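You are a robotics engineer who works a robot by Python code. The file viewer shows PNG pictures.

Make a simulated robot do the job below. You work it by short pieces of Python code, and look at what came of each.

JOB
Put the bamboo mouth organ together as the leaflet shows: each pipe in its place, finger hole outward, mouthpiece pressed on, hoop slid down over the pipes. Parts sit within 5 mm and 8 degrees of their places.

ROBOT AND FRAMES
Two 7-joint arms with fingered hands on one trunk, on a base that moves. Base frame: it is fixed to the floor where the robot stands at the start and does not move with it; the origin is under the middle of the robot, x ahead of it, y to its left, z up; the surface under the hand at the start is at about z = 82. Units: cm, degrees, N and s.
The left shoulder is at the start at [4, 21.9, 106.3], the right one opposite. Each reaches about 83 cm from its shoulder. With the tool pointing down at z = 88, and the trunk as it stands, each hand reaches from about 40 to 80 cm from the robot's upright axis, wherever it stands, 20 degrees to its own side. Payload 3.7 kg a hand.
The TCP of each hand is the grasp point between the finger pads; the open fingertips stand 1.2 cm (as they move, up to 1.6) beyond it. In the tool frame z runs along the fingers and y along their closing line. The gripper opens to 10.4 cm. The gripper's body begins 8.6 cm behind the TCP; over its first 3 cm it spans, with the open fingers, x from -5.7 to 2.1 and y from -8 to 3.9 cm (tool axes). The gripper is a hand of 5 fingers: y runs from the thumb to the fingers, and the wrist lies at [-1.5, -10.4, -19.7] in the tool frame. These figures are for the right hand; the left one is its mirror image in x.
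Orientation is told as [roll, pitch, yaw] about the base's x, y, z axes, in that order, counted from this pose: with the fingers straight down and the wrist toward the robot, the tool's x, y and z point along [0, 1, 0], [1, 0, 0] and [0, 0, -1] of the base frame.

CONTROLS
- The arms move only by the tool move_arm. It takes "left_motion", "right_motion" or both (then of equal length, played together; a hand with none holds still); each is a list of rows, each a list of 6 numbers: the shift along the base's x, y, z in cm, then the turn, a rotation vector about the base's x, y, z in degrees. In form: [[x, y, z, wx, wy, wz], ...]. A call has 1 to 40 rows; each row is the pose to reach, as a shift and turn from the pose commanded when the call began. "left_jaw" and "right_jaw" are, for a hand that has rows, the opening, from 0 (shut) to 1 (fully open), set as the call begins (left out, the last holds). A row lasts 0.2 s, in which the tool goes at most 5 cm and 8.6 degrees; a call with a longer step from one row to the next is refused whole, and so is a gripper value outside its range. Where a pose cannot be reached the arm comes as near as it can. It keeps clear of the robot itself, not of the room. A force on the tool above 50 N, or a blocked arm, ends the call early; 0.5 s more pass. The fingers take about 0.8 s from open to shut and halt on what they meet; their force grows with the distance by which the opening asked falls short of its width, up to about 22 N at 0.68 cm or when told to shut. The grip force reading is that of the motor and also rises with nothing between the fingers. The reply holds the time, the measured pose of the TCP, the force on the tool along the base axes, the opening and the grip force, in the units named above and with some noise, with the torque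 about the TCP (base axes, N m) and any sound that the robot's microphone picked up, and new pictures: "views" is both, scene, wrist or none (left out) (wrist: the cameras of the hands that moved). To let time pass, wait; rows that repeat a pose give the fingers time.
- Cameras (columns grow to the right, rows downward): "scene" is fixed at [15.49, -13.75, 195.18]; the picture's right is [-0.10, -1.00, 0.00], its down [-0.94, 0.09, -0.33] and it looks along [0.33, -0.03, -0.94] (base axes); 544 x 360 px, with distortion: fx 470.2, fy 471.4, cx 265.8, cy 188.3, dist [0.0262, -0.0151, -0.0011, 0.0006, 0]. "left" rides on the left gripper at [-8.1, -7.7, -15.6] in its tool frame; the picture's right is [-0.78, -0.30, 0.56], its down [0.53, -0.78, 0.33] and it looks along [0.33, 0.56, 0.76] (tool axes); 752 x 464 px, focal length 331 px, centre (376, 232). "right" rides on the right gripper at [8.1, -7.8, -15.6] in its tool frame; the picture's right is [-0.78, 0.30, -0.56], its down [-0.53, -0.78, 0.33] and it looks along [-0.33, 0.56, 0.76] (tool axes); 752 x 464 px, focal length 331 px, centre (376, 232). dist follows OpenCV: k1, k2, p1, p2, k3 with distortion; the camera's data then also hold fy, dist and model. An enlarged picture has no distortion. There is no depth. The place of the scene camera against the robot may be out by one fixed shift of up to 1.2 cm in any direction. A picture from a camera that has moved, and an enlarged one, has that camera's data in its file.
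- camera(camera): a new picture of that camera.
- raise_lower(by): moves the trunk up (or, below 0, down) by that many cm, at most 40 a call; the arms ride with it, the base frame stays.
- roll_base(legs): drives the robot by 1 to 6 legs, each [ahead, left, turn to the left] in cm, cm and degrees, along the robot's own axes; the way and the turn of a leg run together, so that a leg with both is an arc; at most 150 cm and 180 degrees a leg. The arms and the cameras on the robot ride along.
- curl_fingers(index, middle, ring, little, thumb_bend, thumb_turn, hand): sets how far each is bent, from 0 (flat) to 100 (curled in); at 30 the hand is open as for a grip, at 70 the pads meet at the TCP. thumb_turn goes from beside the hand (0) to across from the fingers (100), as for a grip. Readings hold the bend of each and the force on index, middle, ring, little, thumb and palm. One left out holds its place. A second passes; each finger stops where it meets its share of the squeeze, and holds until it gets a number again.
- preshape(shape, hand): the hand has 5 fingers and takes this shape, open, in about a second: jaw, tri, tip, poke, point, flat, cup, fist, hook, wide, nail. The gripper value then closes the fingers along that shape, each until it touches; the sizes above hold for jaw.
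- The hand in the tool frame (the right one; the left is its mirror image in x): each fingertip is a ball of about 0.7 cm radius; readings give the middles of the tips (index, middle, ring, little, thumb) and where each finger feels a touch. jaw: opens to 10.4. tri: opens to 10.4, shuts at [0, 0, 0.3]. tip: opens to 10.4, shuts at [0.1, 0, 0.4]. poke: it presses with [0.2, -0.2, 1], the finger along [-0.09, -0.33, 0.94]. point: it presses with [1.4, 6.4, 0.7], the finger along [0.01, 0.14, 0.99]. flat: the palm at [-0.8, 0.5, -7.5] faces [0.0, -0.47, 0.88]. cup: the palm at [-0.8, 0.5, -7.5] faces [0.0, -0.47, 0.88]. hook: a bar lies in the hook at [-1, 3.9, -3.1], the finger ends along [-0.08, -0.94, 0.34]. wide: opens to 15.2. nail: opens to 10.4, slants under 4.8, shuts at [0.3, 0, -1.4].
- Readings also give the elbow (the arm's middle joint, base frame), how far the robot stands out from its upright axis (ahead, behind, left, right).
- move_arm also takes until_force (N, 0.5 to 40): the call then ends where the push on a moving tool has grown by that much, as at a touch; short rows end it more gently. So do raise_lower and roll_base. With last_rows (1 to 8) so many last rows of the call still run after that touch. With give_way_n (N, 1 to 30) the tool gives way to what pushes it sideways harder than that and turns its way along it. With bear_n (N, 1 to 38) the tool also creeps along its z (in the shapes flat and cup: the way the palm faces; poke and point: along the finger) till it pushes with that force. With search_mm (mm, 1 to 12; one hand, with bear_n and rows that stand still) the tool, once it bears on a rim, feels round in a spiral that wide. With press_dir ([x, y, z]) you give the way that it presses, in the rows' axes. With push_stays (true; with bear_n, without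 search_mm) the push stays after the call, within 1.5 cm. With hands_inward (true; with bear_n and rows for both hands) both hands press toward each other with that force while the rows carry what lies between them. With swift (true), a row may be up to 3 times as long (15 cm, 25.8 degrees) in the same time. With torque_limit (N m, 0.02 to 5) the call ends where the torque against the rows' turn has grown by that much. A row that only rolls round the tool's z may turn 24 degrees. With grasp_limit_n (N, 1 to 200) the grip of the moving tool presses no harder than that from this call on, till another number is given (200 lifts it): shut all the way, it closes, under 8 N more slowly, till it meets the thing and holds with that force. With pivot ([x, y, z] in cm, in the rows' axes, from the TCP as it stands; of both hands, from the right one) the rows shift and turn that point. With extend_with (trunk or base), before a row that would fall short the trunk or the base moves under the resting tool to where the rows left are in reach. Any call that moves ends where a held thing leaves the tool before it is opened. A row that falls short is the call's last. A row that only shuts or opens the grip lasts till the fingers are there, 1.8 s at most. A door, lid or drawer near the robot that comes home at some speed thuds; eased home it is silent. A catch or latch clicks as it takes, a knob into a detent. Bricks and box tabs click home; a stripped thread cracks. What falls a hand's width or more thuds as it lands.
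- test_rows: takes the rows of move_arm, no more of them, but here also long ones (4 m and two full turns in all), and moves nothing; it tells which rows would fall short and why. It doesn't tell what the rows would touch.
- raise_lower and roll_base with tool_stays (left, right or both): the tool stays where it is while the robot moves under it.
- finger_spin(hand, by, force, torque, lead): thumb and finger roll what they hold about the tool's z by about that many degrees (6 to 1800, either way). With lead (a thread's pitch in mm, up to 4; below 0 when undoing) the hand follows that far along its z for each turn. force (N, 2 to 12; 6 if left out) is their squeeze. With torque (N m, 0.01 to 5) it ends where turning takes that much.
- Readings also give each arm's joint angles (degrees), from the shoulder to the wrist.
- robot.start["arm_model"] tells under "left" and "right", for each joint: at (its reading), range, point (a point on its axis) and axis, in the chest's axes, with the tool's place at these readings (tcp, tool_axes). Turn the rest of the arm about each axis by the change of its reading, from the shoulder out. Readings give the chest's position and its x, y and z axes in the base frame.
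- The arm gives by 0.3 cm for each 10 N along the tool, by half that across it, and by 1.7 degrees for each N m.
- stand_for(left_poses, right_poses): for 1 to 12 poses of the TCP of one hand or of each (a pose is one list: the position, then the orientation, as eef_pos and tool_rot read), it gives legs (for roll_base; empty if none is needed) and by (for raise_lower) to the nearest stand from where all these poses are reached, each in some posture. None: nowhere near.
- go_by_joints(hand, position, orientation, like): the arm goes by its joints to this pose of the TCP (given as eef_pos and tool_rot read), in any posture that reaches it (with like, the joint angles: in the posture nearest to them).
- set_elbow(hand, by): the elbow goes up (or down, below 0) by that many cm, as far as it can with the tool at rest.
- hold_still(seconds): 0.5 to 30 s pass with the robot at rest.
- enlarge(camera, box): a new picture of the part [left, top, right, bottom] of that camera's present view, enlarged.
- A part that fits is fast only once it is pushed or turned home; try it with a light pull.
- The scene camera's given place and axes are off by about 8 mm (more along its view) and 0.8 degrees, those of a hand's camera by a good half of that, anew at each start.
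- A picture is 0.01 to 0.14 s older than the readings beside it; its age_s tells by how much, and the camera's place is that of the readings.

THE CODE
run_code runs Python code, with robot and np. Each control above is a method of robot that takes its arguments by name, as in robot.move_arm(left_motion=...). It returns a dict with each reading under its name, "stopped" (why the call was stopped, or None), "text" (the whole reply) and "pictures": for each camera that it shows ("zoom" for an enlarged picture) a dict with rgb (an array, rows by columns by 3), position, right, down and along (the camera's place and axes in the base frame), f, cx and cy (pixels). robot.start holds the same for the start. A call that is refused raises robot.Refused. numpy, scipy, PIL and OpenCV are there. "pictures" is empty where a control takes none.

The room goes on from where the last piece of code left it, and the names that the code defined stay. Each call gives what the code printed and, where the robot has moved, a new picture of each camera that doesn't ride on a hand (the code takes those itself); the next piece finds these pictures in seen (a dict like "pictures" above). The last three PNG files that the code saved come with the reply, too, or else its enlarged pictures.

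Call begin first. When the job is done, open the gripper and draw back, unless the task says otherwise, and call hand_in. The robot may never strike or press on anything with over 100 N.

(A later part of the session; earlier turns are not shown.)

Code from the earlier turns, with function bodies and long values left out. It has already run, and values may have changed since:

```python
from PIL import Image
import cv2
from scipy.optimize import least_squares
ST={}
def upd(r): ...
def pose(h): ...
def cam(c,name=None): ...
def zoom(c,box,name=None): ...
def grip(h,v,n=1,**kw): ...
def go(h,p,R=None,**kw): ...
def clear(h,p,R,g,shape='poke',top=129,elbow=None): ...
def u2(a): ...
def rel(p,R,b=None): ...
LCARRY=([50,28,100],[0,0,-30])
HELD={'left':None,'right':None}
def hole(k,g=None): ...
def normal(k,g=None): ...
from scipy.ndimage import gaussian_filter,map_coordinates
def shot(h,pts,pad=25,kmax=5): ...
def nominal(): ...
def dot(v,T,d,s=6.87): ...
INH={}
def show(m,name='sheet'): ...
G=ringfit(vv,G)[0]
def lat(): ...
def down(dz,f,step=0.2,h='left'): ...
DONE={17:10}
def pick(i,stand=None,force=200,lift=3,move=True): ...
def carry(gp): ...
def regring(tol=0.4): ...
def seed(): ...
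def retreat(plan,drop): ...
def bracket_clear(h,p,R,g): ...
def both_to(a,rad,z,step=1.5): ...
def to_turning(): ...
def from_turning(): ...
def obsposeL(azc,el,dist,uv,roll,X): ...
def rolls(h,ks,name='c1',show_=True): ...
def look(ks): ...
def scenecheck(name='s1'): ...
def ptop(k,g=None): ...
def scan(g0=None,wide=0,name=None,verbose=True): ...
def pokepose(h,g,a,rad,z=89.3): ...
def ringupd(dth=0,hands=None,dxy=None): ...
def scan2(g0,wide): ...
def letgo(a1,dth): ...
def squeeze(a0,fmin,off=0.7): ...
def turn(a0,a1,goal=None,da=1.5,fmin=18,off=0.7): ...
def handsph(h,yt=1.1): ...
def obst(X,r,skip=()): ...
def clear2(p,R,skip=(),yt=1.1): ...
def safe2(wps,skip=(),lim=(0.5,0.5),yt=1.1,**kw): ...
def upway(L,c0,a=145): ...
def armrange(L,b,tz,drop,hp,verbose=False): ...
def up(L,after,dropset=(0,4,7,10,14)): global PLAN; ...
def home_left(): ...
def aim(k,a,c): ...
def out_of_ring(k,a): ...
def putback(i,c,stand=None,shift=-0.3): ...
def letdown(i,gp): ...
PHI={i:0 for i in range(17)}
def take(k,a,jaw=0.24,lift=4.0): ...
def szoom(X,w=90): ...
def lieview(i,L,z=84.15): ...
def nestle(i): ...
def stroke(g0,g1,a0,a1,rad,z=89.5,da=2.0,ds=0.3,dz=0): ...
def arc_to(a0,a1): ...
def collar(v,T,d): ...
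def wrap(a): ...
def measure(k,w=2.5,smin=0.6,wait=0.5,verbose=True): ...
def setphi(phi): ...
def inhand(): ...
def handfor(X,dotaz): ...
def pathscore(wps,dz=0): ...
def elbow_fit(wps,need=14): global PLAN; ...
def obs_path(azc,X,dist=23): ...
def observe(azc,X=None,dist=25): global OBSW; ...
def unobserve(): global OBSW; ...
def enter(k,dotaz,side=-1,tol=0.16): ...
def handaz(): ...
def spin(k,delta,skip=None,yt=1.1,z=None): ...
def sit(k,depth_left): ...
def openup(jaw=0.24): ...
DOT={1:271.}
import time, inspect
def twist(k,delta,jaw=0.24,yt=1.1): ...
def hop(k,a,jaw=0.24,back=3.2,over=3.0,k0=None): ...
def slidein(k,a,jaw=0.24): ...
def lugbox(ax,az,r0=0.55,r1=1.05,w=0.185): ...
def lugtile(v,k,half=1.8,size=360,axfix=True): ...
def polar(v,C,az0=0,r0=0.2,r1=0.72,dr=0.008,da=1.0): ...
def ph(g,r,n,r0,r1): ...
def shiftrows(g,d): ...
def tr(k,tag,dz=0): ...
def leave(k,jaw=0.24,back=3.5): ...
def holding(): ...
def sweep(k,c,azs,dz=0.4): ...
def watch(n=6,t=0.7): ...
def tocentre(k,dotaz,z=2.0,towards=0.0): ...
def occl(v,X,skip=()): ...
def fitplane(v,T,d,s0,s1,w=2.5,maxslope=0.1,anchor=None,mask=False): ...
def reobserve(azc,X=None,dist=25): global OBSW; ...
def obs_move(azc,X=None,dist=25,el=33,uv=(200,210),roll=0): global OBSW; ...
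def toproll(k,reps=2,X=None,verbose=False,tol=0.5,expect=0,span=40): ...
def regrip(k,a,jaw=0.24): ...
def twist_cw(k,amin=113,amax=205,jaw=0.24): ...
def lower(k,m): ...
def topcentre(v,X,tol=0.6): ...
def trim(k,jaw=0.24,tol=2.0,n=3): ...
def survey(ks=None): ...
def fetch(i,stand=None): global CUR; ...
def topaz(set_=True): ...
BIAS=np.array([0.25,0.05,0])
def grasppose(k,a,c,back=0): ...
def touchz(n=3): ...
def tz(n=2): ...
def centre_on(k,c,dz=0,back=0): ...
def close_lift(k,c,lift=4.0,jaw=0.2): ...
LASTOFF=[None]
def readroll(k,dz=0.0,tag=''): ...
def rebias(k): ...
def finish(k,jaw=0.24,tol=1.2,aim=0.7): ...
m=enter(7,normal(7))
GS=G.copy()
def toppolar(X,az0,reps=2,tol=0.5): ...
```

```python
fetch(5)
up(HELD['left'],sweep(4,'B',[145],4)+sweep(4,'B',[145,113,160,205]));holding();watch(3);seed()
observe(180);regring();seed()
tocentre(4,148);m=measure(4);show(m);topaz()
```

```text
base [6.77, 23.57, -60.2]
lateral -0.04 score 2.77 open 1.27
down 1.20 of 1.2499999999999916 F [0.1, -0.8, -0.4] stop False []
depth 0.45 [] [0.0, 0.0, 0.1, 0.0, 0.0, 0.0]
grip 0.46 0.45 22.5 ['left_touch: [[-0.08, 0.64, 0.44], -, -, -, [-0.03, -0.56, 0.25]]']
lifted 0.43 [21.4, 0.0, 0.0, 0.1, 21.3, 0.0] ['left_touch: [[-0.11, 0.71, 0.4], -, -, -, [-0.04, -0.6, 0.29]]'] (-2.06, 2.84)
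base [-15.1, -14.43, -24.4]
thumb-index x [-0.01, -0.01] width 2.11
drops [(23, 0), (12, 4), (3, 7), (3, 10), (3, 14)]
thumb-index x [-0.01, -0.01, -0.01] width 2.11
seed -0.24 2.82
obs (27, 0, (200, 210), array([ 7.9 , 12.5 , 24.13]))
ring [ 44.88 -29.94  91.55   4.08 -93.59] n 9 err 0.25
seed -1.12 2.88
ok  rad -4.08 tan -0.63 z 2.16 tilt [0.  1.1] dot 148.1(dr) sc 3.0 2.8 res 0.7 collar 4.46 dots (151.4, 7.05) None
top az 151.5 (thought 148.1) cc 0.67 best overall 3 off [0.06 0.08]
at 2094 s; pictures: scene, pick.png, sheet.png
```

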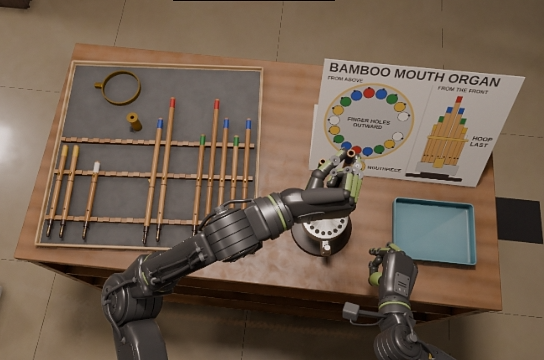

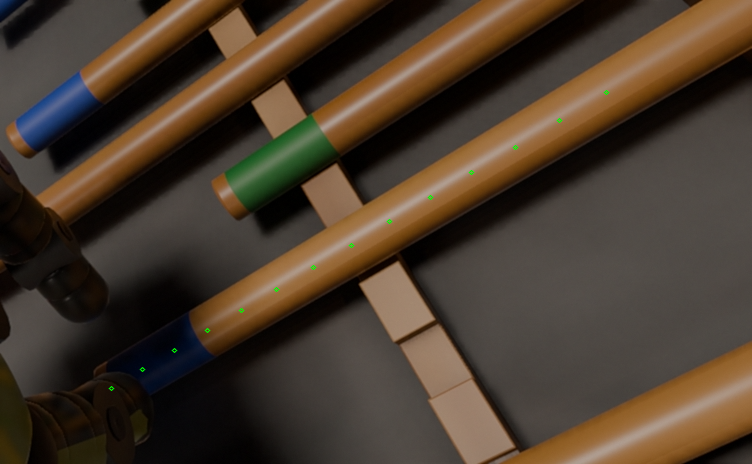

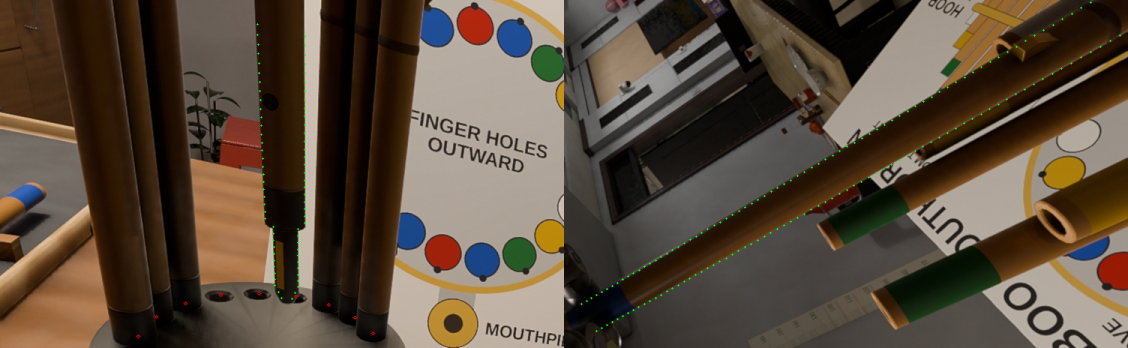

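```python
m=enter(4,151)
lower(4,m);unobserve();G[:]=GS;readroll(4,0.4,'entered');rebias(4);print(BIAS)
print([round(float(clear2(*w,(4,),1.95)[0]),2) for w in sweep(4,'B',range(110,215,10),0)])
```

```text
ok  rad -4.08 tan -0.61 z 2.16 tilt [0.  1.1] dot 151.5(dr) sc 3.0 2.8 res 0.7 collar 4.28 dots (151.8, 6.87) None
ok  rad -1.84 tan 0.01 z 0.95 tilt [ 0.5 -0.1] dot 151.0(dr) sc 2.9 2.8 res 0.5 collar 4.18 dots (151.2, 6.76) None
ok  rad 0.04 tan -0.02 z 0.50 tilt [-0.2  0.1] dot 150.9(dr) sc 2.8 2.7 res 0.3 collar 4.41 dots (152.1, 6.99) None
down 1.73 of 1.7021411941381757 F [0.6, -0.2, -0.8] stop False []
ok  rad -0.52 tan -0.08 z -1.07 tilt [ 0.9 -0.1] dot 150.9(dr) sc 3.0 2.1 res 1.5 collar 4.52 dots (151.3, 7.04) None
Traceback (most recent call last):
  File "code163", line 1, in <module>
    m=enter(4,151)
  File "code117", line 18, in enter
    if r['stopped'] or m['e'][2]>-0.75 or np.linalg.norm(m['e'][:2])>0.42: raise Unsafe('not in the hole')
                                                                           ^^^^^^^^^^^^^^^^^^^^^^^^^^^^^^^
Unsafe: not in the hole
at 2101 s; pictures: scene, sheet.png
```

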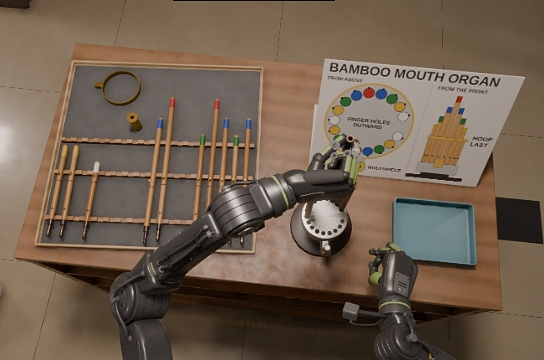

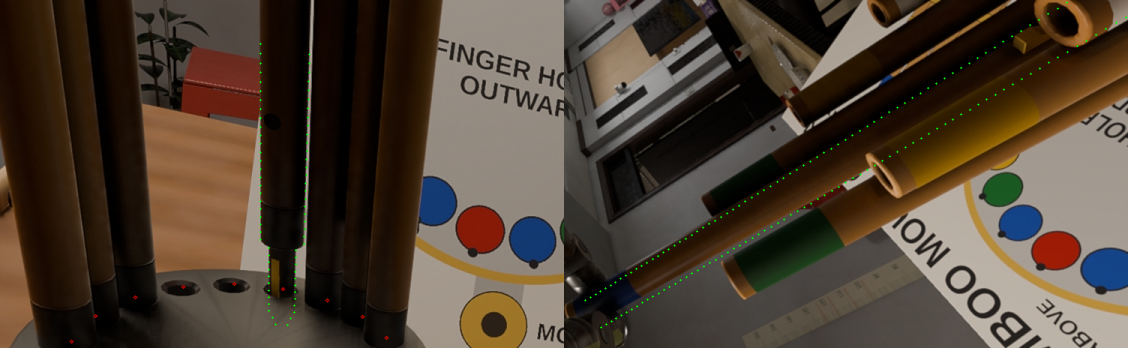

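```python
m=dict(e=np.array([0,0,-1.22]),dot=151.0)
lower(4,m);unobserve();G[:]=GS;readroll(4,0.4,'entered');rebias(4);print(BIAS)
print([round(float(clear2(*w,(4,),1.95)[0]),2) for w in sweep(4,'B',range(110,215,10),0)])
twist_cw(4,amin=116);print(trim(4),BIAS)
```

```text
down 1.23 of 1.31 F [0.0, 0.1, 0.1] stop False []
left above seat 0.31
    entered expect 164.8 (164.4, 0.69, (0.65, 74), [-0.42, -0.17])
[ 0.36 -0.    0.  ]
[2.84, 2.81, 2.53, 2.4, 2.42, 2.58, 2.78, 2.97, 3.08, 3.18, 3.26]
down 0.63 of 0.7 F [0.3, -0.4, 0.5] stop False []
down 0.00 of 0.3 F [0.0, 0.0, 0.6] stop True []
seat force [-0.08  0.09  0.84] height vs nominal -0.23
    open expect 133.2 (131.7, 0.68, (0.66, 42), [-0.02, -0.0])
grip (4, 205, np.float64(0.01), 0.38, 0.34) [0.15, -0.33, 1.37]
down -0.34 of -0.35 F [-1.6, 0.5, 0.6] stop False []
    regripped expect 131.7 (133.8, 0.67, (0.62, 44), [-0.15, 0.09])
down 0.26 of 0.7 F [-0.3, -0.2, 2.0] stop True []
seat force [0.01 0.28 1.1 ] height vs nominal 0.14
    open expect 44.8 (41.8, 0.75, (0.72, -48), [-0.0, -0.02])
grip (4, 181, np.float64(-0.04), 0.35, 0.37) [-0.35, 0.29, -0.05]
down -0.48 of -0.35 F [-0.5, 0.1, 0.0] stop False []
    regripped expect 41.8 (48.3, 0.68, (0.68, -42), [-0.07, -0.02])
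    fine expect -0.1 (-0.7, 0.65, (0.61, 89), [0.12, 0.21])
    fine expect 0.8 (0.6, 0.68, (0.65, 91), [-0.02, 0.07])
down 0.30 of 0.7 F [0.0, 0.6, 2.0] stop True []
seat force [0.18 0.07 1.14] height vs nominal -0.02
    released expect 0.6 (-0.3, 0.68, (0.67, 90), [0.02, 0.06])
-0.30000000000001137 [ 0.24 -0.17  0.  ]
at 2172 s; pictures: scene, 3573_zoom.png, 3578_zoom.png, 3579_zoom.png
```

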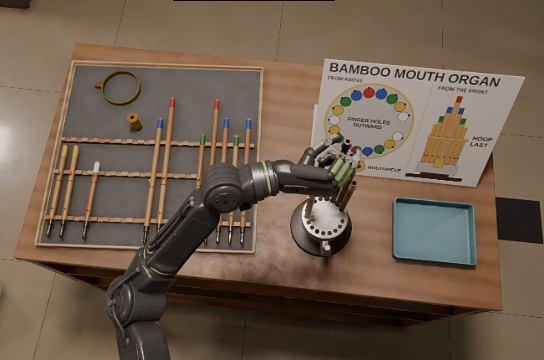

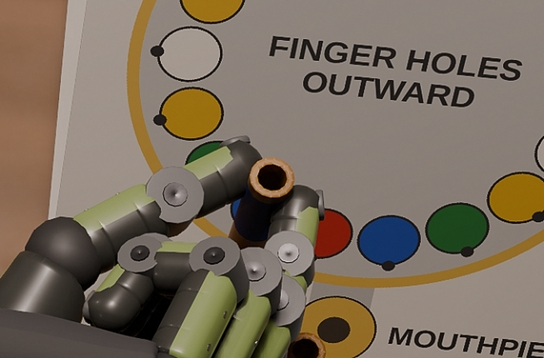

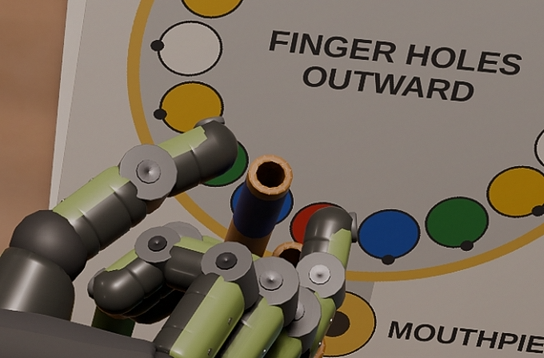

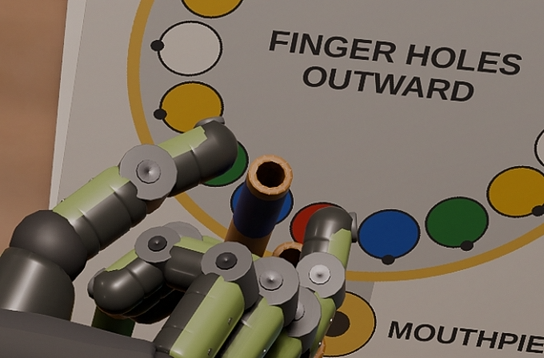

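```python
def measure(k,w=2.5,smin=0.6,wait=0.5,verbose=True):
    if wait: upd(robot.hold_still(seconds=wait))
    T,d=inhand();L=HELD['left'];p,R=pose('left');gpt=p+R@[0,0,0.38]-BIAS*0.7;d=(gpt-T)/np.linalg.norm(gpt-T);lock='Lc' in INH
    if lock: T=gpt-INH['Lc']*d
    vr=shot('right',[T+(smin-0.8)*d,T+8.5*d,hole(k)]);Tl=T+BIAS*0.7;vl=shot('left',[Tl+(L-2)*d,Tl+max(L-17,0)*d],pad=35)
    pl=fitplane(vl,Tl,d,max(L-17,smin),L-3.5,2.0,min(0.13,(w+0.5)/L),(L,0.3),True);pr=fitplane(vr,T,d,smin,9,w,min(0.1,(w+1.2)/L),(L,0.9),True)
    sl=0.08*(1 if pl['score']>2.6 else 2)
    def f(x,extra=(),z=T[2]):
        A=np.r_[x[:2],z];D=np.r_[x[2:4],1];o=[]
        for s_,g_ in zip(pr['s'],(0.02,0.04)): o.append(pr['N']@(A+s_*D-pr['o'])/g_)
        for s_ in pl['s']: o.append(pl['N']@(A+BIAS*0.7+s_*D-pl['o'])/sl)
        for s_,X,e in extra: o.append(e@(A+s_*D-X)/0.05)
        return np.r_[o,((A+(gpt[2]-A[2])*D)-gpt)[:2]/0.15]
    s=least_squares(f,np.r_[T[:2],d[:2]]);T2=np.r_[s.x[:2],T[2]];d2=np.r_[s.x[2:],1];d2/=np.linalg.norm(d2)
    fa=np.degrees(np.arctan2(*(R@INH['f'])[1::-1]));dr=None
    if abs(wrap(np.degrees(np.arctan2(*(pr['o']-T2)[1::-1]))-fa))<50:
        x=dot(vr,T2-pr['N']*(pr['N']@(T2+6.87*d2-pr['o'])),d2);dr=x if x and abs(wrap(x['az']-fa))<25 and abs(x['s']-6.87)<0.9 else None
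    sc_,gc=collar(vr,T2,d2);ax=[(6.87,dr['s'])] if dr else[]
    if abs(sc_-4.28)<(0.55 if lock else 0.8) and(not dr or abs(sc_-4.28-dr['s']+6.87)<0.2): ax.append((4.28,sc_))
    if lock and ax:
        ex=[]
        for s0,s1 in ax:
            X=T2+s1*d2;u=(X-pr['o'])/np.linalg.norm(X-pr['o']);e=d2-u*(u@d2);ex.append((s0,X,e/np.linalg.norm(e)))
        s=least_squares(f,s.x,args=(ex,),loss='soft_l1',f_scale=1.5);T2=np.r_[s.x[:2],T[2]];d2=np.r_[s.x[2:],1];d2/=np.linalg.norm(d2)
    elif ax: T2=T2+np.mean([b-a for a,b in ax])*d2
    m=dict(T=T2,d=d2,vr=vr,vl=vl,pr=pr,pl=pl,dr=dr,res=s.fun,Lc=np.linalg.norm(gpt-T2),nax=len(ax));m['ok']=pr['score']>2.1 and pl['score']>1.8 and np.abs(s.fun).max()<4.5
    if m['ok']: INH['T']=R.T@(T2-p);INH['d']=R.T@d2
    e=T2-hole(k);n_=normal(k);m['e']=e;m['dot']=fa%360
    if verbose: print(f"{'ok ' if m['ok'] else 'BAD'} rad {e@u2(n_):.2f} tan {e@u2(n_+90):.2f} z {e[2]:.2f} tilt {np.degrees(d2[:2]).round(1)} dot {m['dot']:.1f} sc {pr['score']:.1f} {pl['score']:.1f} res {np.abs(s.fun).max():.1f} axial {[round(float(b-a),2) for a,b in ax]} dotaz {dr and dr['az']} Lc {m['Lc']:.2f}")
    return m
def calib(k,n=2):
    INH.pop('Lc',None);o=[]
    for it in range(n+2):
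        m=measure(k)
        if m['ok'] and m['nax'] and m['pl']['score']>2.4: o.append(m['Lc'])
        if len(o)>=n: break
    if o: INH['Lc']=float(np.mean(o))
    show(m);return m
leave(4);BIAS[:]=[0.26,-0.03,0];ringupd();GS=G.copy();survey()
fetch(8)
up(HELD['left'],sweep(6,'B',[145],4)+sweep(6,'B',[135,120,110,150]));holding();watch(3);seed()
observe(200);regring();seed()
tocentre(6,35);m=calib(6);topaz()
```

```text
ring [ 44.92 -29.98  91.55   4.08 -93.86] n 14 {9: 0.5, 8: 7.1}
rolls {1: (-1.6, 0.54, 0.05, -0.04), 2: (-1.7, 0.6, 0.03, -0.04), 3: (0.2, 0.6, 0.01, -0.01), 4: (-0.1, 0.7, -0.0, -0.0), 7: (0.3, 0.75, 0.0, -0.01), 8: (1.8, 0.81, 0.04, -0.01), 9: (-2.9, 0.75, 0.04, -0.01)}
base [6.46, 24.38, -60.3]
lateral -0.07 score 2.65 open 1.2
down 1.25 of 1.2099999999999995 F [1.0, -0.1, 1.7] stop False []
depth 0.36 ['left_touch: [[-0.22, 2.48, 0.0], -, -, -, -]'] [0.4, 0.1, 0.0, 0.0, 0.1, 0.0]
grip 0.35 0.74 21.7 ['left_touch: [[-0.11, 0.53, 0.44], -, -, -, [0.04, -0.75, 0.34]]']
lifted 0.73 [20.9, 0.1, 0.0, 0.0, 21.0, 0.1] ['left_touch: [[-0.17, 0.53, 0.42], -, -, -, [-0.02, -0.69, 0.35]]'] (-2.1, 2.81)
base [-15.11, -15.67, -24.1]
thumb-index x [0.06, 0.06] width 2.1
drops [(19, 0), (19, 4), (5, 7), (3, 10), (3, 14)]
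thumb-index x [0.15, 0.15, 0.15] width 1.88
seed -0.69 2.77
obs (26, 0, (200, 210), array([ 7.9 , 11.95, 19.53]))
ring [ 44.95 -29.97  91.55   4.08 -93.77] n 9 err 0.09
seed -0.86 2.81
ok  rad -4.42 tan -0.52 z 2.35 tilt [-0.3  0.9] dot 35.1 sc 2.9 2.8 res 0.6 axial [0.35] dotaz None Lc 32.17
ok  rad -4.37 tan -0.52 z 2.34 tilt [-0.4  0.9] dot 35.1 sc 2.9 2.8 res 0.7 axial [-0.01] dotaz None Lc 32.18
top az 37.8 (thought 35.1) cc 0.71 best overall 3 off [0.06 0.09]
at 2225 s; pictures: scene, s1.png, pick.png, sheet.png
```

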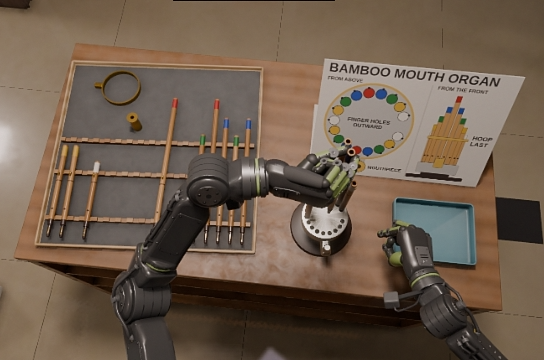

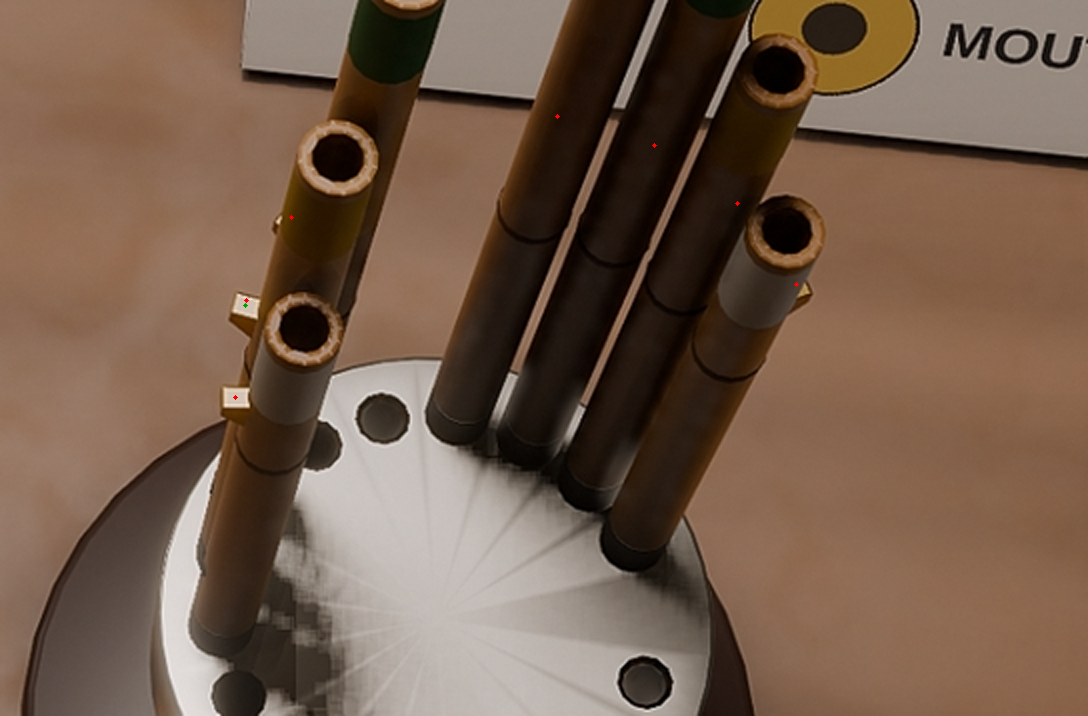

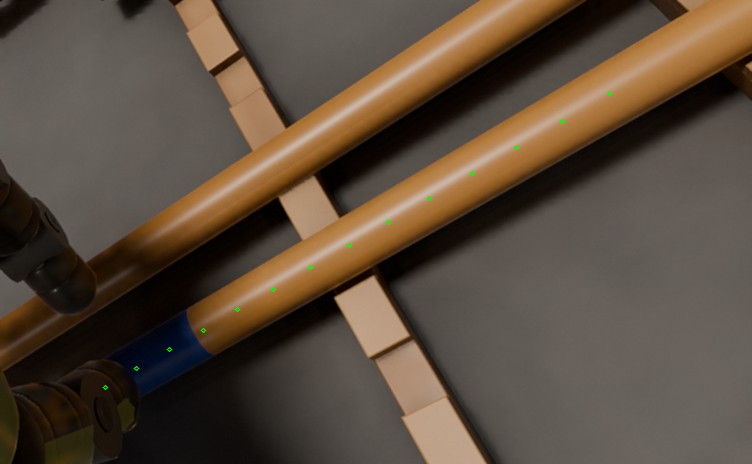

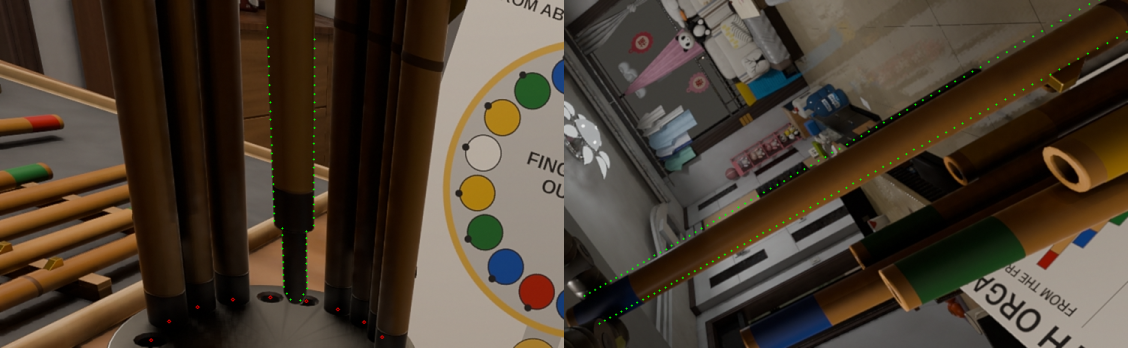

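```python
src=inspect.getsource(enter).replace("np.linalg.norm(m['e'][:2])>0.42","np.linalg.norm(m['e'][:2])>0.5");exec(src)
m=enter(6,normal(6)+1)
lower(6,m);G[:]=GS;print([round(float(clear2(*pose('left'),(6,),yt)[0]),2) for yt in(1.1,1.5,1.95)])
finish(6,jaw=0.2);print(trim(6,jaw=0.2),BIAS)
```

```text
ok  rad -4.33 tan -0.51 z 2.31 tilt [-0.5  1. ] dot 37.8 sc 2.9 2.8 res 0.8 axial [0.02] dotaz None Lc 32.18
ok  rad -2.09 tan -0.22 z 1.04 tilt [0.9 0.5] dot 26.9 sc 2.9 2.4 res 0.7 axial [-0.08] dotaz None Lc 32.18
ok  rad 0.49 tan 0.01 z 0.34 tilt [-1.1 -0.5] dot 27.4 sc 2.9 2.1 res 0.6 axial [0.1] dotaz None Lc 32.18
ok  rad 0.07 tan -0.05 z 0.51 tilt [ 0. -0.] dot 27.4 sc 2.9 2.3 res 1.0 axial [0.07] dotaz None Lc 32.18
down 1.67 of 1.7129976784626109 F [0.2, 0.0, 0.4] stop False []
ok  rad -0.12 tan 0.01 z -1.16 tilt [0.4 0.4] dot 27.4 sc 2.9 2.2 res 0.6 axial [-0.03] dotaz None Lc 32.18
down 1.38 of 1.3735803204005625 F [-0.1, -0.6, 0.1] stop False []
left above seat 0.09
[1.19, 1.2, 1.28]
    fine expect 1.2 (0.6, 0.7, (0.67, -89), [0.25, 0.09])
    fine expect 0.7 (0.6, 0.7, (0.66, -90), [0.02, 0.05])
down 0.41 of 0.7 F [0.1, 0.4, 2.0] stop True []
seat force [0.39 0.56 1.16] height vs nominal -0.34
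    released expect 0.6 (-0.7, 0.64, (0.6, -91), [0.06, 0.01])
-0.6999999999999886 [ 0.13 -0.09  0.  ]
at 2240 s; pictures: scene, sheet.png
```

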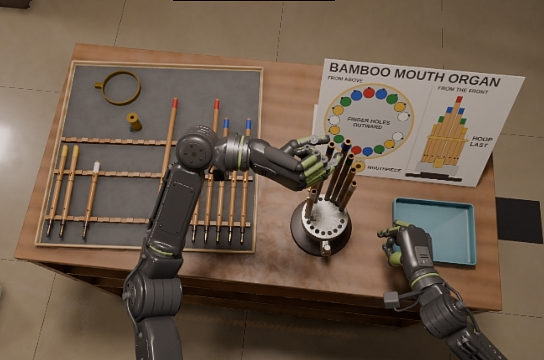

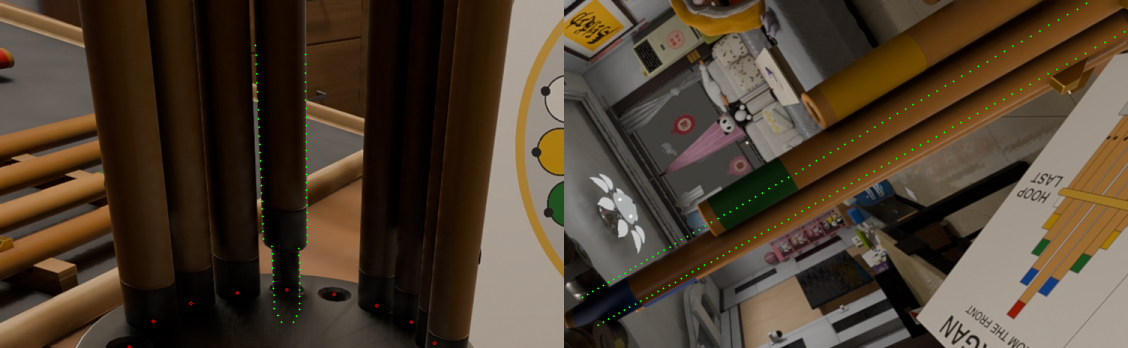

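```python
unobserve();leave(6,jaw=0.2);BIAS[:]=[0.22,-0.03,0]
src=inspect.getsource(ringupd).replace("n<14","n<11");exec(src)
ringupd();GS=G.copy();survey()
for st in((6.6,24,-72),(6.6,24,-66)):
    print(st,clear('left',*rel(*LCARRY,b=st),G,'tri'))
gp=pick(7,(6.6,24,-72));setphi(PHI[7]);CUR=7
```

```text
ring [ 44.92 -29.98  91.55   4.08 -93.97] n 15 {9: 2.7, 8: 7.4}
rolls {1: (-1.5, 0.54, 0.06, -0.03), 2: (-1.6, 0.6, 0.04, -0.03), 3: (0.4, 0.6, 0.01, -0.0), 4: (0.1, 0.71, 0.0, 0.01), 6: (-0.7, 0.68, -0.01, 0.0), 7: (0.5, 0.74, -0.0, 0.0), 8: (1.9, 0.81, 0.03, 0.0), 9: (-2.7, 0.74, 0.03, -0.0)}
(6.6, 24, -72) [ 6.43 16.2  18.87]
(6.6, 24, -66) [11.9  16.2  19.46]
base [6.44, 24.09, -71.6]
lateral -0.18 score 2.66 open 1.32
down 1.39 of 1.369999999999996 F [0.3, -0.2, 0.2] stop False []
depth 0.38 [] [0.0, 0.1, 0.0, 0.0, 0.1, 0.0]
grip 0.37 0.61 22.1 ['left_touch: [[-0.13, 0.76, 0.41], -, -, -, [-0.01, -0.5, 0.28]]']
lifted 0.55 [22.0, 0.1, 0.0, 0.0, 22.1, 0.1] ['left_touch: [[-0.15, 0.74, 0.41], -, -, -, [-0.03, -0.56, 0.28]]'] (-2.48, 2.79)
at 2272 s; pictures: scene, s1.png, pick.png
```

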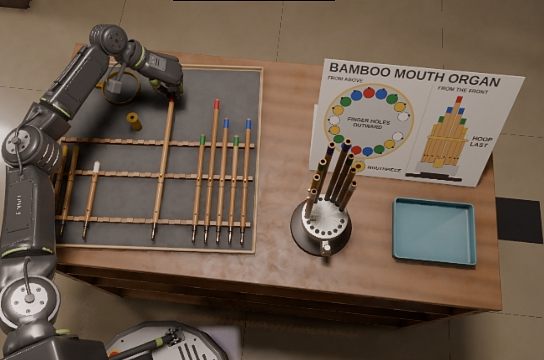

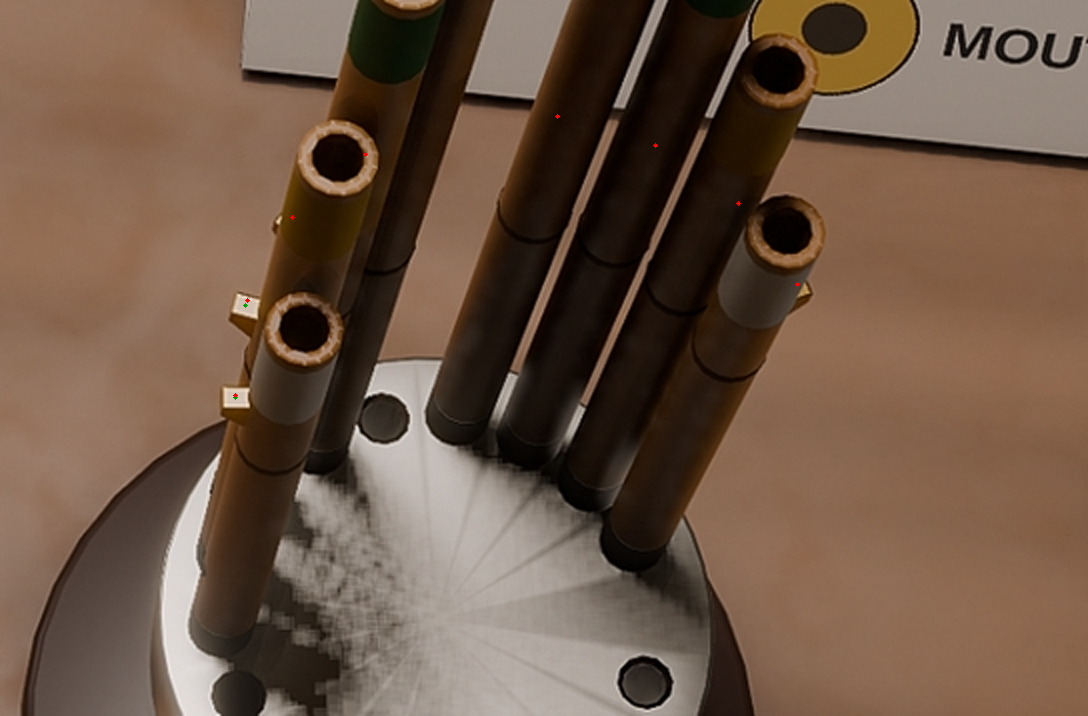

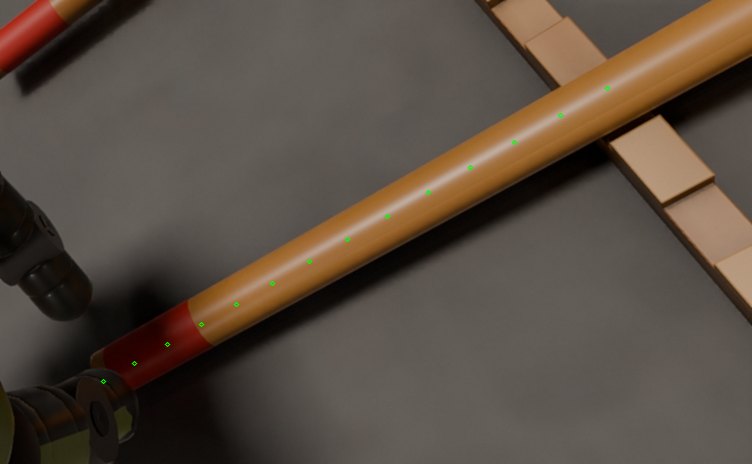

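```python
carry(gp);watch(2);print(lat())
up(HELD['left'],sweep(13,'R',[160],4)+sweep(13,'R',[160,115,160,205]));holding();watch(3);seed()
observe(192);regring();seed()
def toside(k,dotaz,r=3.0,z=2.0):
    W=[handfor(hole(k)+[0,0,z]+r*u2(normal(k)),dotaz)];elbow_fit(W,10);safe2(W,lim=(0.5,0.5),step=1.5,astep=4);holding()
toside(13,160,3.0,2.2);m=calib(13);topaz()
```

```text
base [-14.77, -14.88, -23.9]
thumb-index x [0.02, 0.02] width 1.97
(-4.4, 2.27)
drops [(14, 0), (9, 4), (2, 7), (2, 10), (2, 14)]
thumb-index x [0.02, 0.02, 0.02] width 1.97
seed -2.72 2.83
obs (27, 0, (200, 210), array([ 7.9 , 11.95, 21.53]))
ring [ 44.88 -29.96  91.55   4.08 -93.75] n 8 err 0.34
seed -0.21 2.75
ok  rad 1.82 tan 0.14 z 2.54 tilt [-2.2  0.3] dot 159.7 sc 2.5 2.8 res 0.2 axial [0.42, 0.41] dotaz 162.6 Lc 37.79
ok  rad 1.84 tan 0.17 z 2.54 tilt [-2.2  0.4] dot 159.7 sc 2.8 2.8 res 0.1 axial [0.01, 0.01] dotaz 160.7 Lc 37.78
top az 161.4 (thought 159.7) cc 0.63 best overall 2 off [-0.03 -0.07]
at 2298 s; pictures: scene, sheet.png
```

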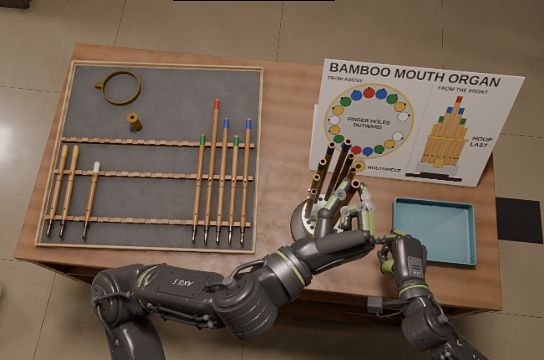

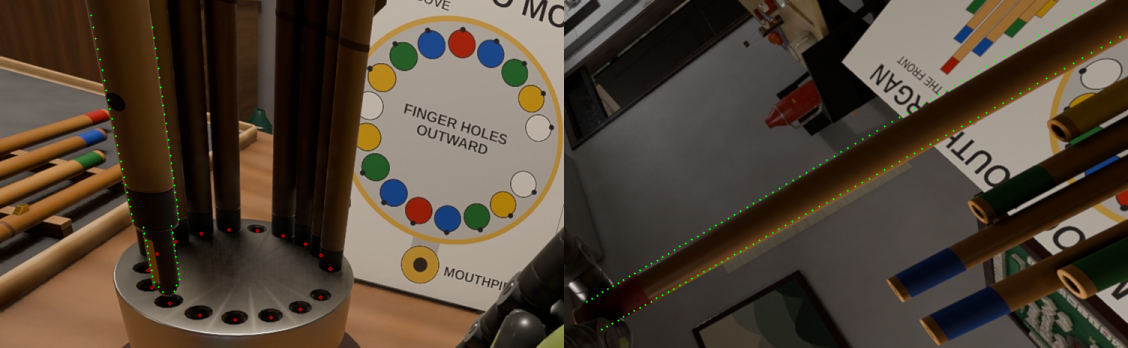

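```python
m=enter(13,161,side=1)
lower(13,m);unobserve();G[:]=GS;readroll(13,0.4,'entered');rebias(13);print(BIAS)
DOT[13]+=spin(13,118-handaz());holding()
regrip(13,203);print('phi',wrap(DOT[13]-handaz()))
```

```text
ok  rad 1.87 tan 0.18 z 2.53 tilt [-2.1  0.4] dot 161.4 sc 2.8 2.8 res 0.2 axial [0.01, -0.0] dotaz 160.7 Lc 37.78
ok  rad 1.39 tan 0.01 z 1.07 tilt [-0.3  0.1] dot 161.4 sc 2.5 2.8 res 0.9 axial [-0.08, -0.12] dotaz 165.1 Lc 37.78
ok  rad 0.13 tan -0.03 z 0.49 tilt [ 0.4 -0.2] dot 160.9 sc 2.6 2.8 res 1.2 axial [-0.02, -0.08] dotaz 157.9 Lc 37.78
down 1.61 of 1.6874002126610292 F [-0.3, -0.8, 0.6] stop False []
BAD rad -1.35 tan -1.55 z -1.12 tilt [-2.2 -1.5] dot 160.9 sc 1.5 1.3 res 0.9 axial [] dotaz None Lc 37.83
Traceback (most recent call last):
  File "code169", line 1, in <module>
    m=enter(13,161,side=1)
Unsafe: not in the hole
at 2305 s; pictures: scene, sheet.png
```

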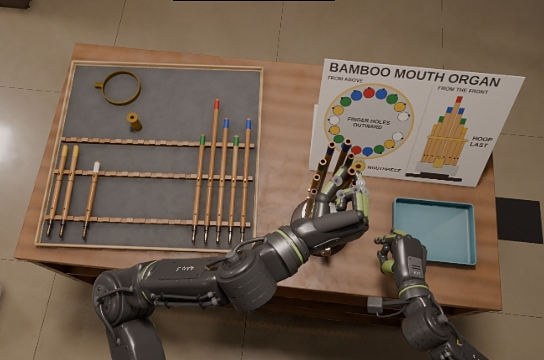

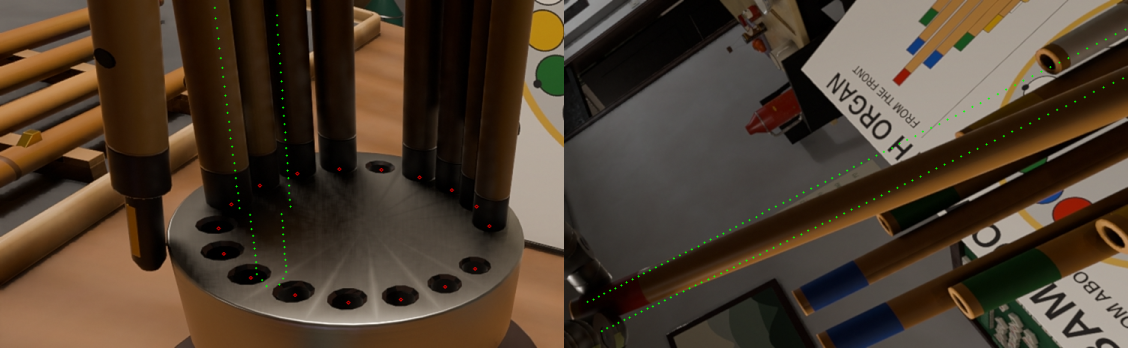

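```python
r=down(-3.5,3,0.6);holding()
def latw():
    T,d=nominal();L=HELD['left'];p,R=pose('left');v=zoom('left',[380,70,752,300]);v['h']='left'
    q=fitplane(v,T,d,max(L-16,0.6),L-3.5,2.8,0.25,(L,0.45));y=R[:,1]
    return round(float(-(q['N']@(T-q['o']))/(q['N']@y)),2),float(q['score'])
def wlog(n=12,t=0.5):
    o=[]
    for _ in range(n):
        upd(robot.hold_still(seconds=t));o.append((latw()[0],round(ST['left_finger forces'][0])))
    print(ST['t'],o,'tz',tz(1))
p,R=pose('left');go('left',p+5*u2(170)+[0,0,0.5],R,step=1.2);holding()
wlog(16)
```

```text
down -3.49 of -3.5 F [1.4, 0.5, 0.3] stop False []
2315.9 [(0.58, 21), (-0.24, 21), (-0.22, 21), (-0.22, 21), (-0.22, 21), (-0.25, 21), (-5.18, 22), (-5.48, 22), (-5.48, 22), (-4.02, 22), (-4.1, 22), (-4.1, 22), (-4.1, 22), (-4.1, 22), (-4.1, 22), (-4.1, 22)] tz 0.33
at 2316 s; pictures: scene, 3872_zoom.png, 3874_zoom.png, 3876_zoom.png
```

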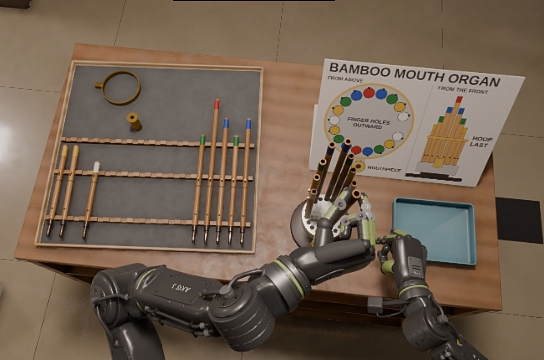

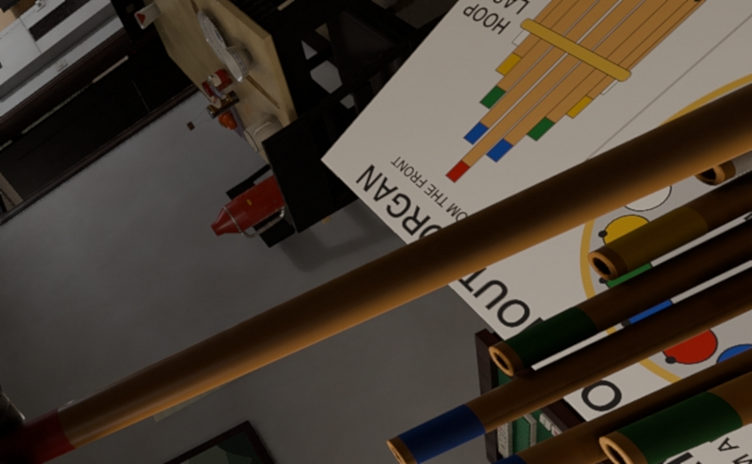

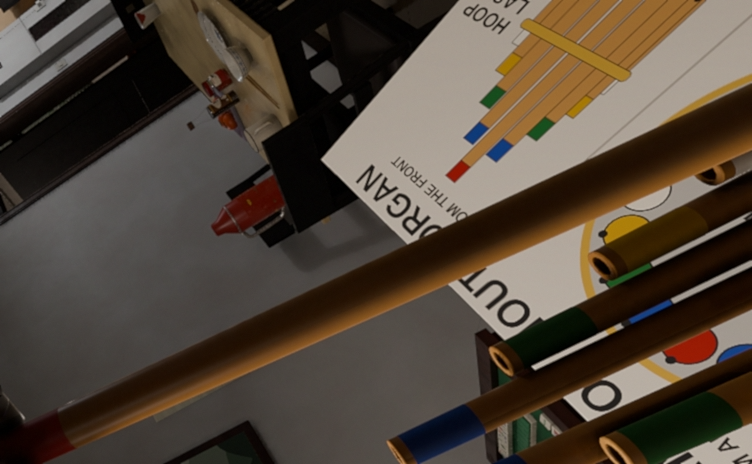

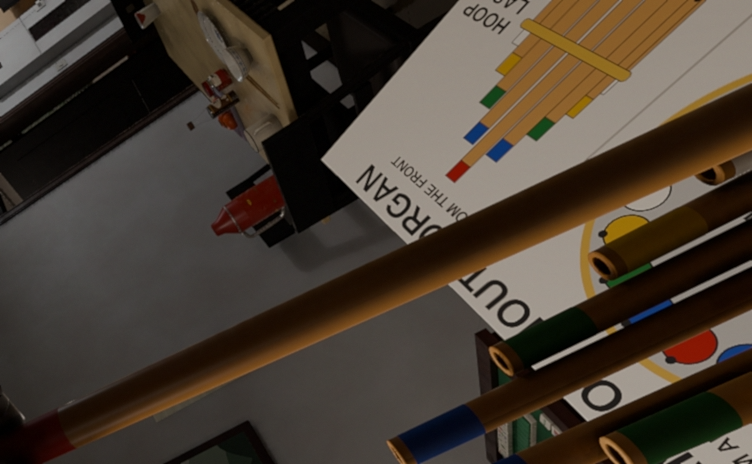

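```python
grip('left',0.0,grasp_limit_n=12,n=3);wlog(16)
grip('left',0.0,grasp_limit_n=7,n=3);wlog(16)
```

```text
2325.6 [(11.34, 9), (2.97, 11), (1.62, 11), (-8.09, 11), (-7.65, 10), (-6.96, 10), (-6.88, 11), (-6.89, 10), (-6.89, 10), (-6.89, 10), (-6.89, 10), (-6.88, 10), (-6.89, 10), (-6.88, 10), (-5.67, 11), (-5.74, 11)] tz 0.305
2335.3 [(-2.6, 6), (-2.9, 6), (-2.82, 6), (-7.24, 6), (-7.48, 6), (-6.33, 6), (-6.56, 6), (-6.48, 6), (-6.41, 6), (-6.47, 6), (-6.41, 6), (-6.41, 6), (-6.41, 6), (-6.41, 6), (-6.41, 6), (-6.41, 6)] tz 0.385
at 2336 s; pictures: scene, 3941_zoom.png, 3943_zoom.png, 3945_zoom.png
```

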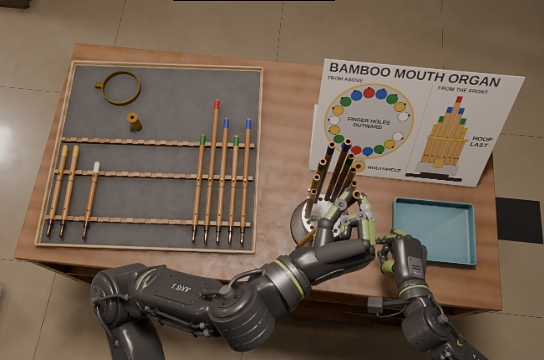

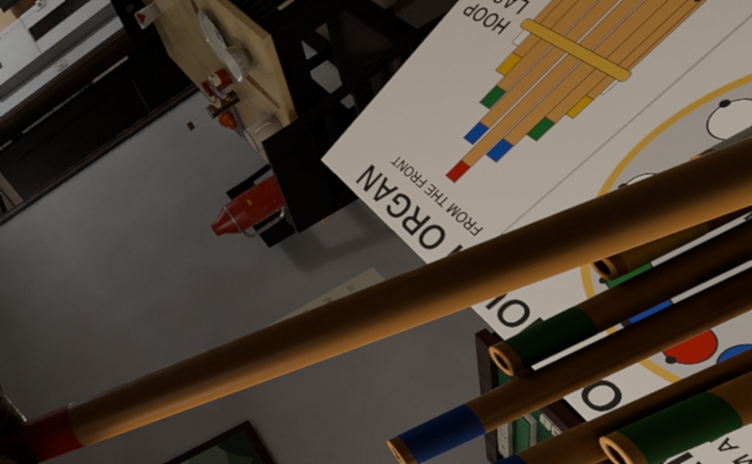

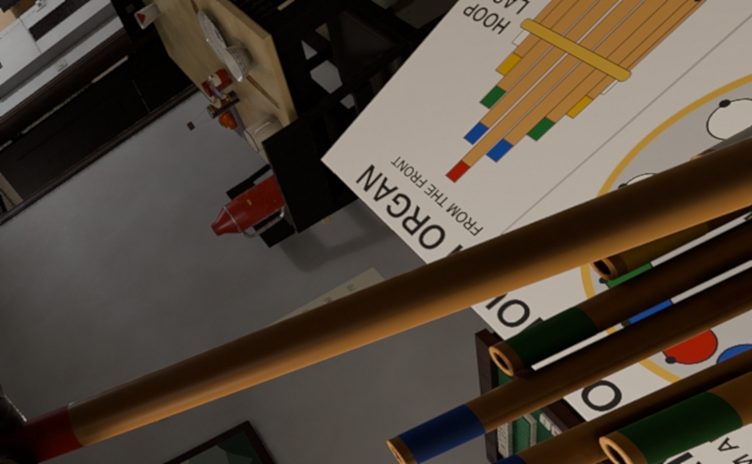

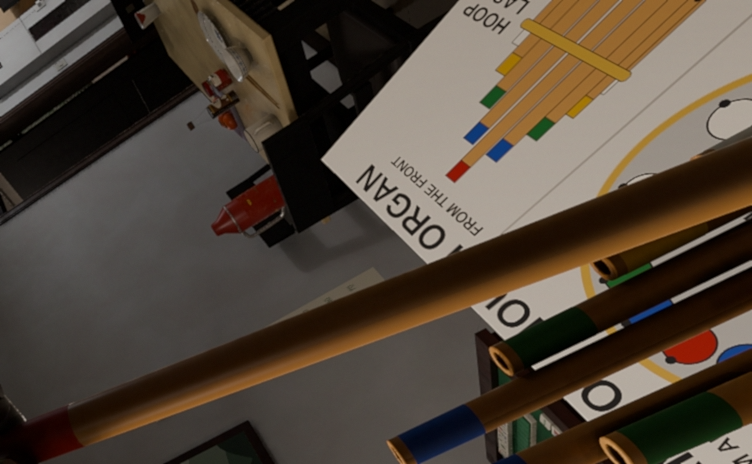

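```python
def quiet(need=6,nmax=40,tol=0.25):
    o=[]
    for _ in range(nmax):
        upd(robot.hold_still(seconds=0.5));o.append(latw()[0])
        if len(o)>=need and np.ptp(o[-need:])<tol: break
    print('lateral',o);return o[-1]
def seed():
    off,sc=latw();p,R=pose('left');L=HELD['left'];print('seed',off,sc)
    if sc>2.2:
        droop=0.0009*L*L;T=np.array([-L,off+0.5*droop,0.35+droop]);d=np.array([0,0,0.38])-T;d/=np.linalg.norm(d);INH['T']=np.array([0,0,0.38])-INH.get('Lc',L)*d;INH['d']=d
grip('left',0.0,grasp_limit_n=200,n=3);holding();quiet(12,60);print(tz(2),ST['left_fingertips'],ST['left_bend'])
```

```text
lateral [-3.58, -3.58, -4.0, -4.0, -4.0, -4.0, -4.0, -4.26, -4.26, -4.26, -4.26, -4.26, -8.27, 2.94, 3.04, -3.95, 2.07, 11.51, 3.97, 3.04, 3.09, 2.94, 2.94, 2.89, 3.05, 2.94, 2.94, 3.05, 2.94, 2.74, 2.94, 2.94, 2.94, 2.94, 2.94, 2.94, 2.94, 2.94, 2.94, 3.15, 2.94, 2.94]
None [[-0.54, -1.27, -0.22], [1.01, -0.1, -5.78], [2.46, -0.41, -6.55], [3.72, -0.48, -7.04], [0.53, 0.68, -0.31]] [76.0, 100.0, 100.0, 100.0, 74.0, 100.0]
at 2363 s; pictures: scene, 4028_zoom.png, 4030_zoom.png, 4032_zoom.png
```

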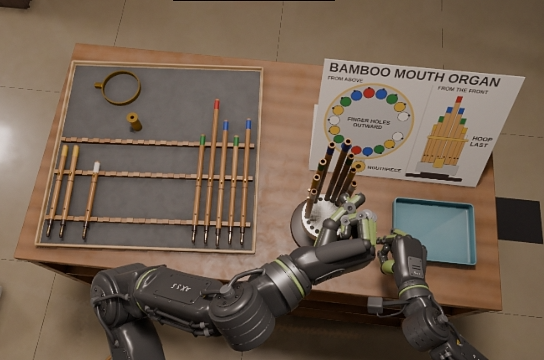

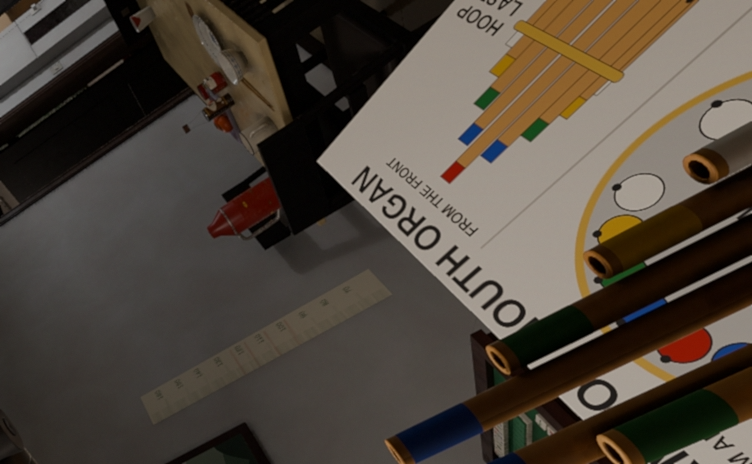

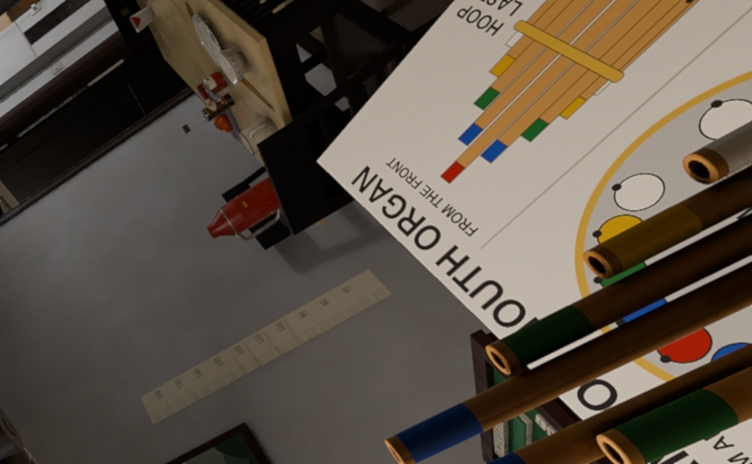

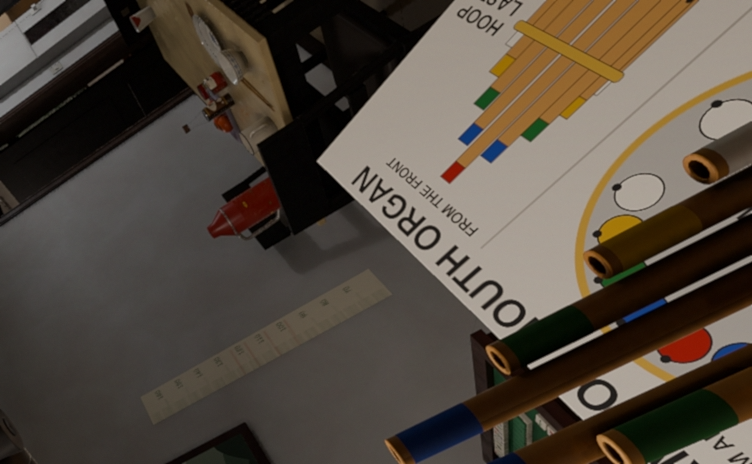

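```python
HELD['left']=None
z=zoom('scene',[150,150,450,350]);Image.fromarray(cv2.resize(np.clip(np.asarray(z['rgb'])*1.5,0,255).astype(np.uint8),None,fx=2,fy=2,interpolation=cv2.INTER_CUBIC)).save('c1.png')
Image.fromarray(np.clip(np.asarray(cam('right')['rgb'])*1.3,0,255).astype(np.uint8)).save('c2.png')
Image.fromarray(np.clip(np.asarray(cam('left')['rgb'])*1.3,0,255).astype(np.uint8)).save('c3.png')
```

```text
at 2363 s; pictures: c1.png, c2.png, c3.png
```

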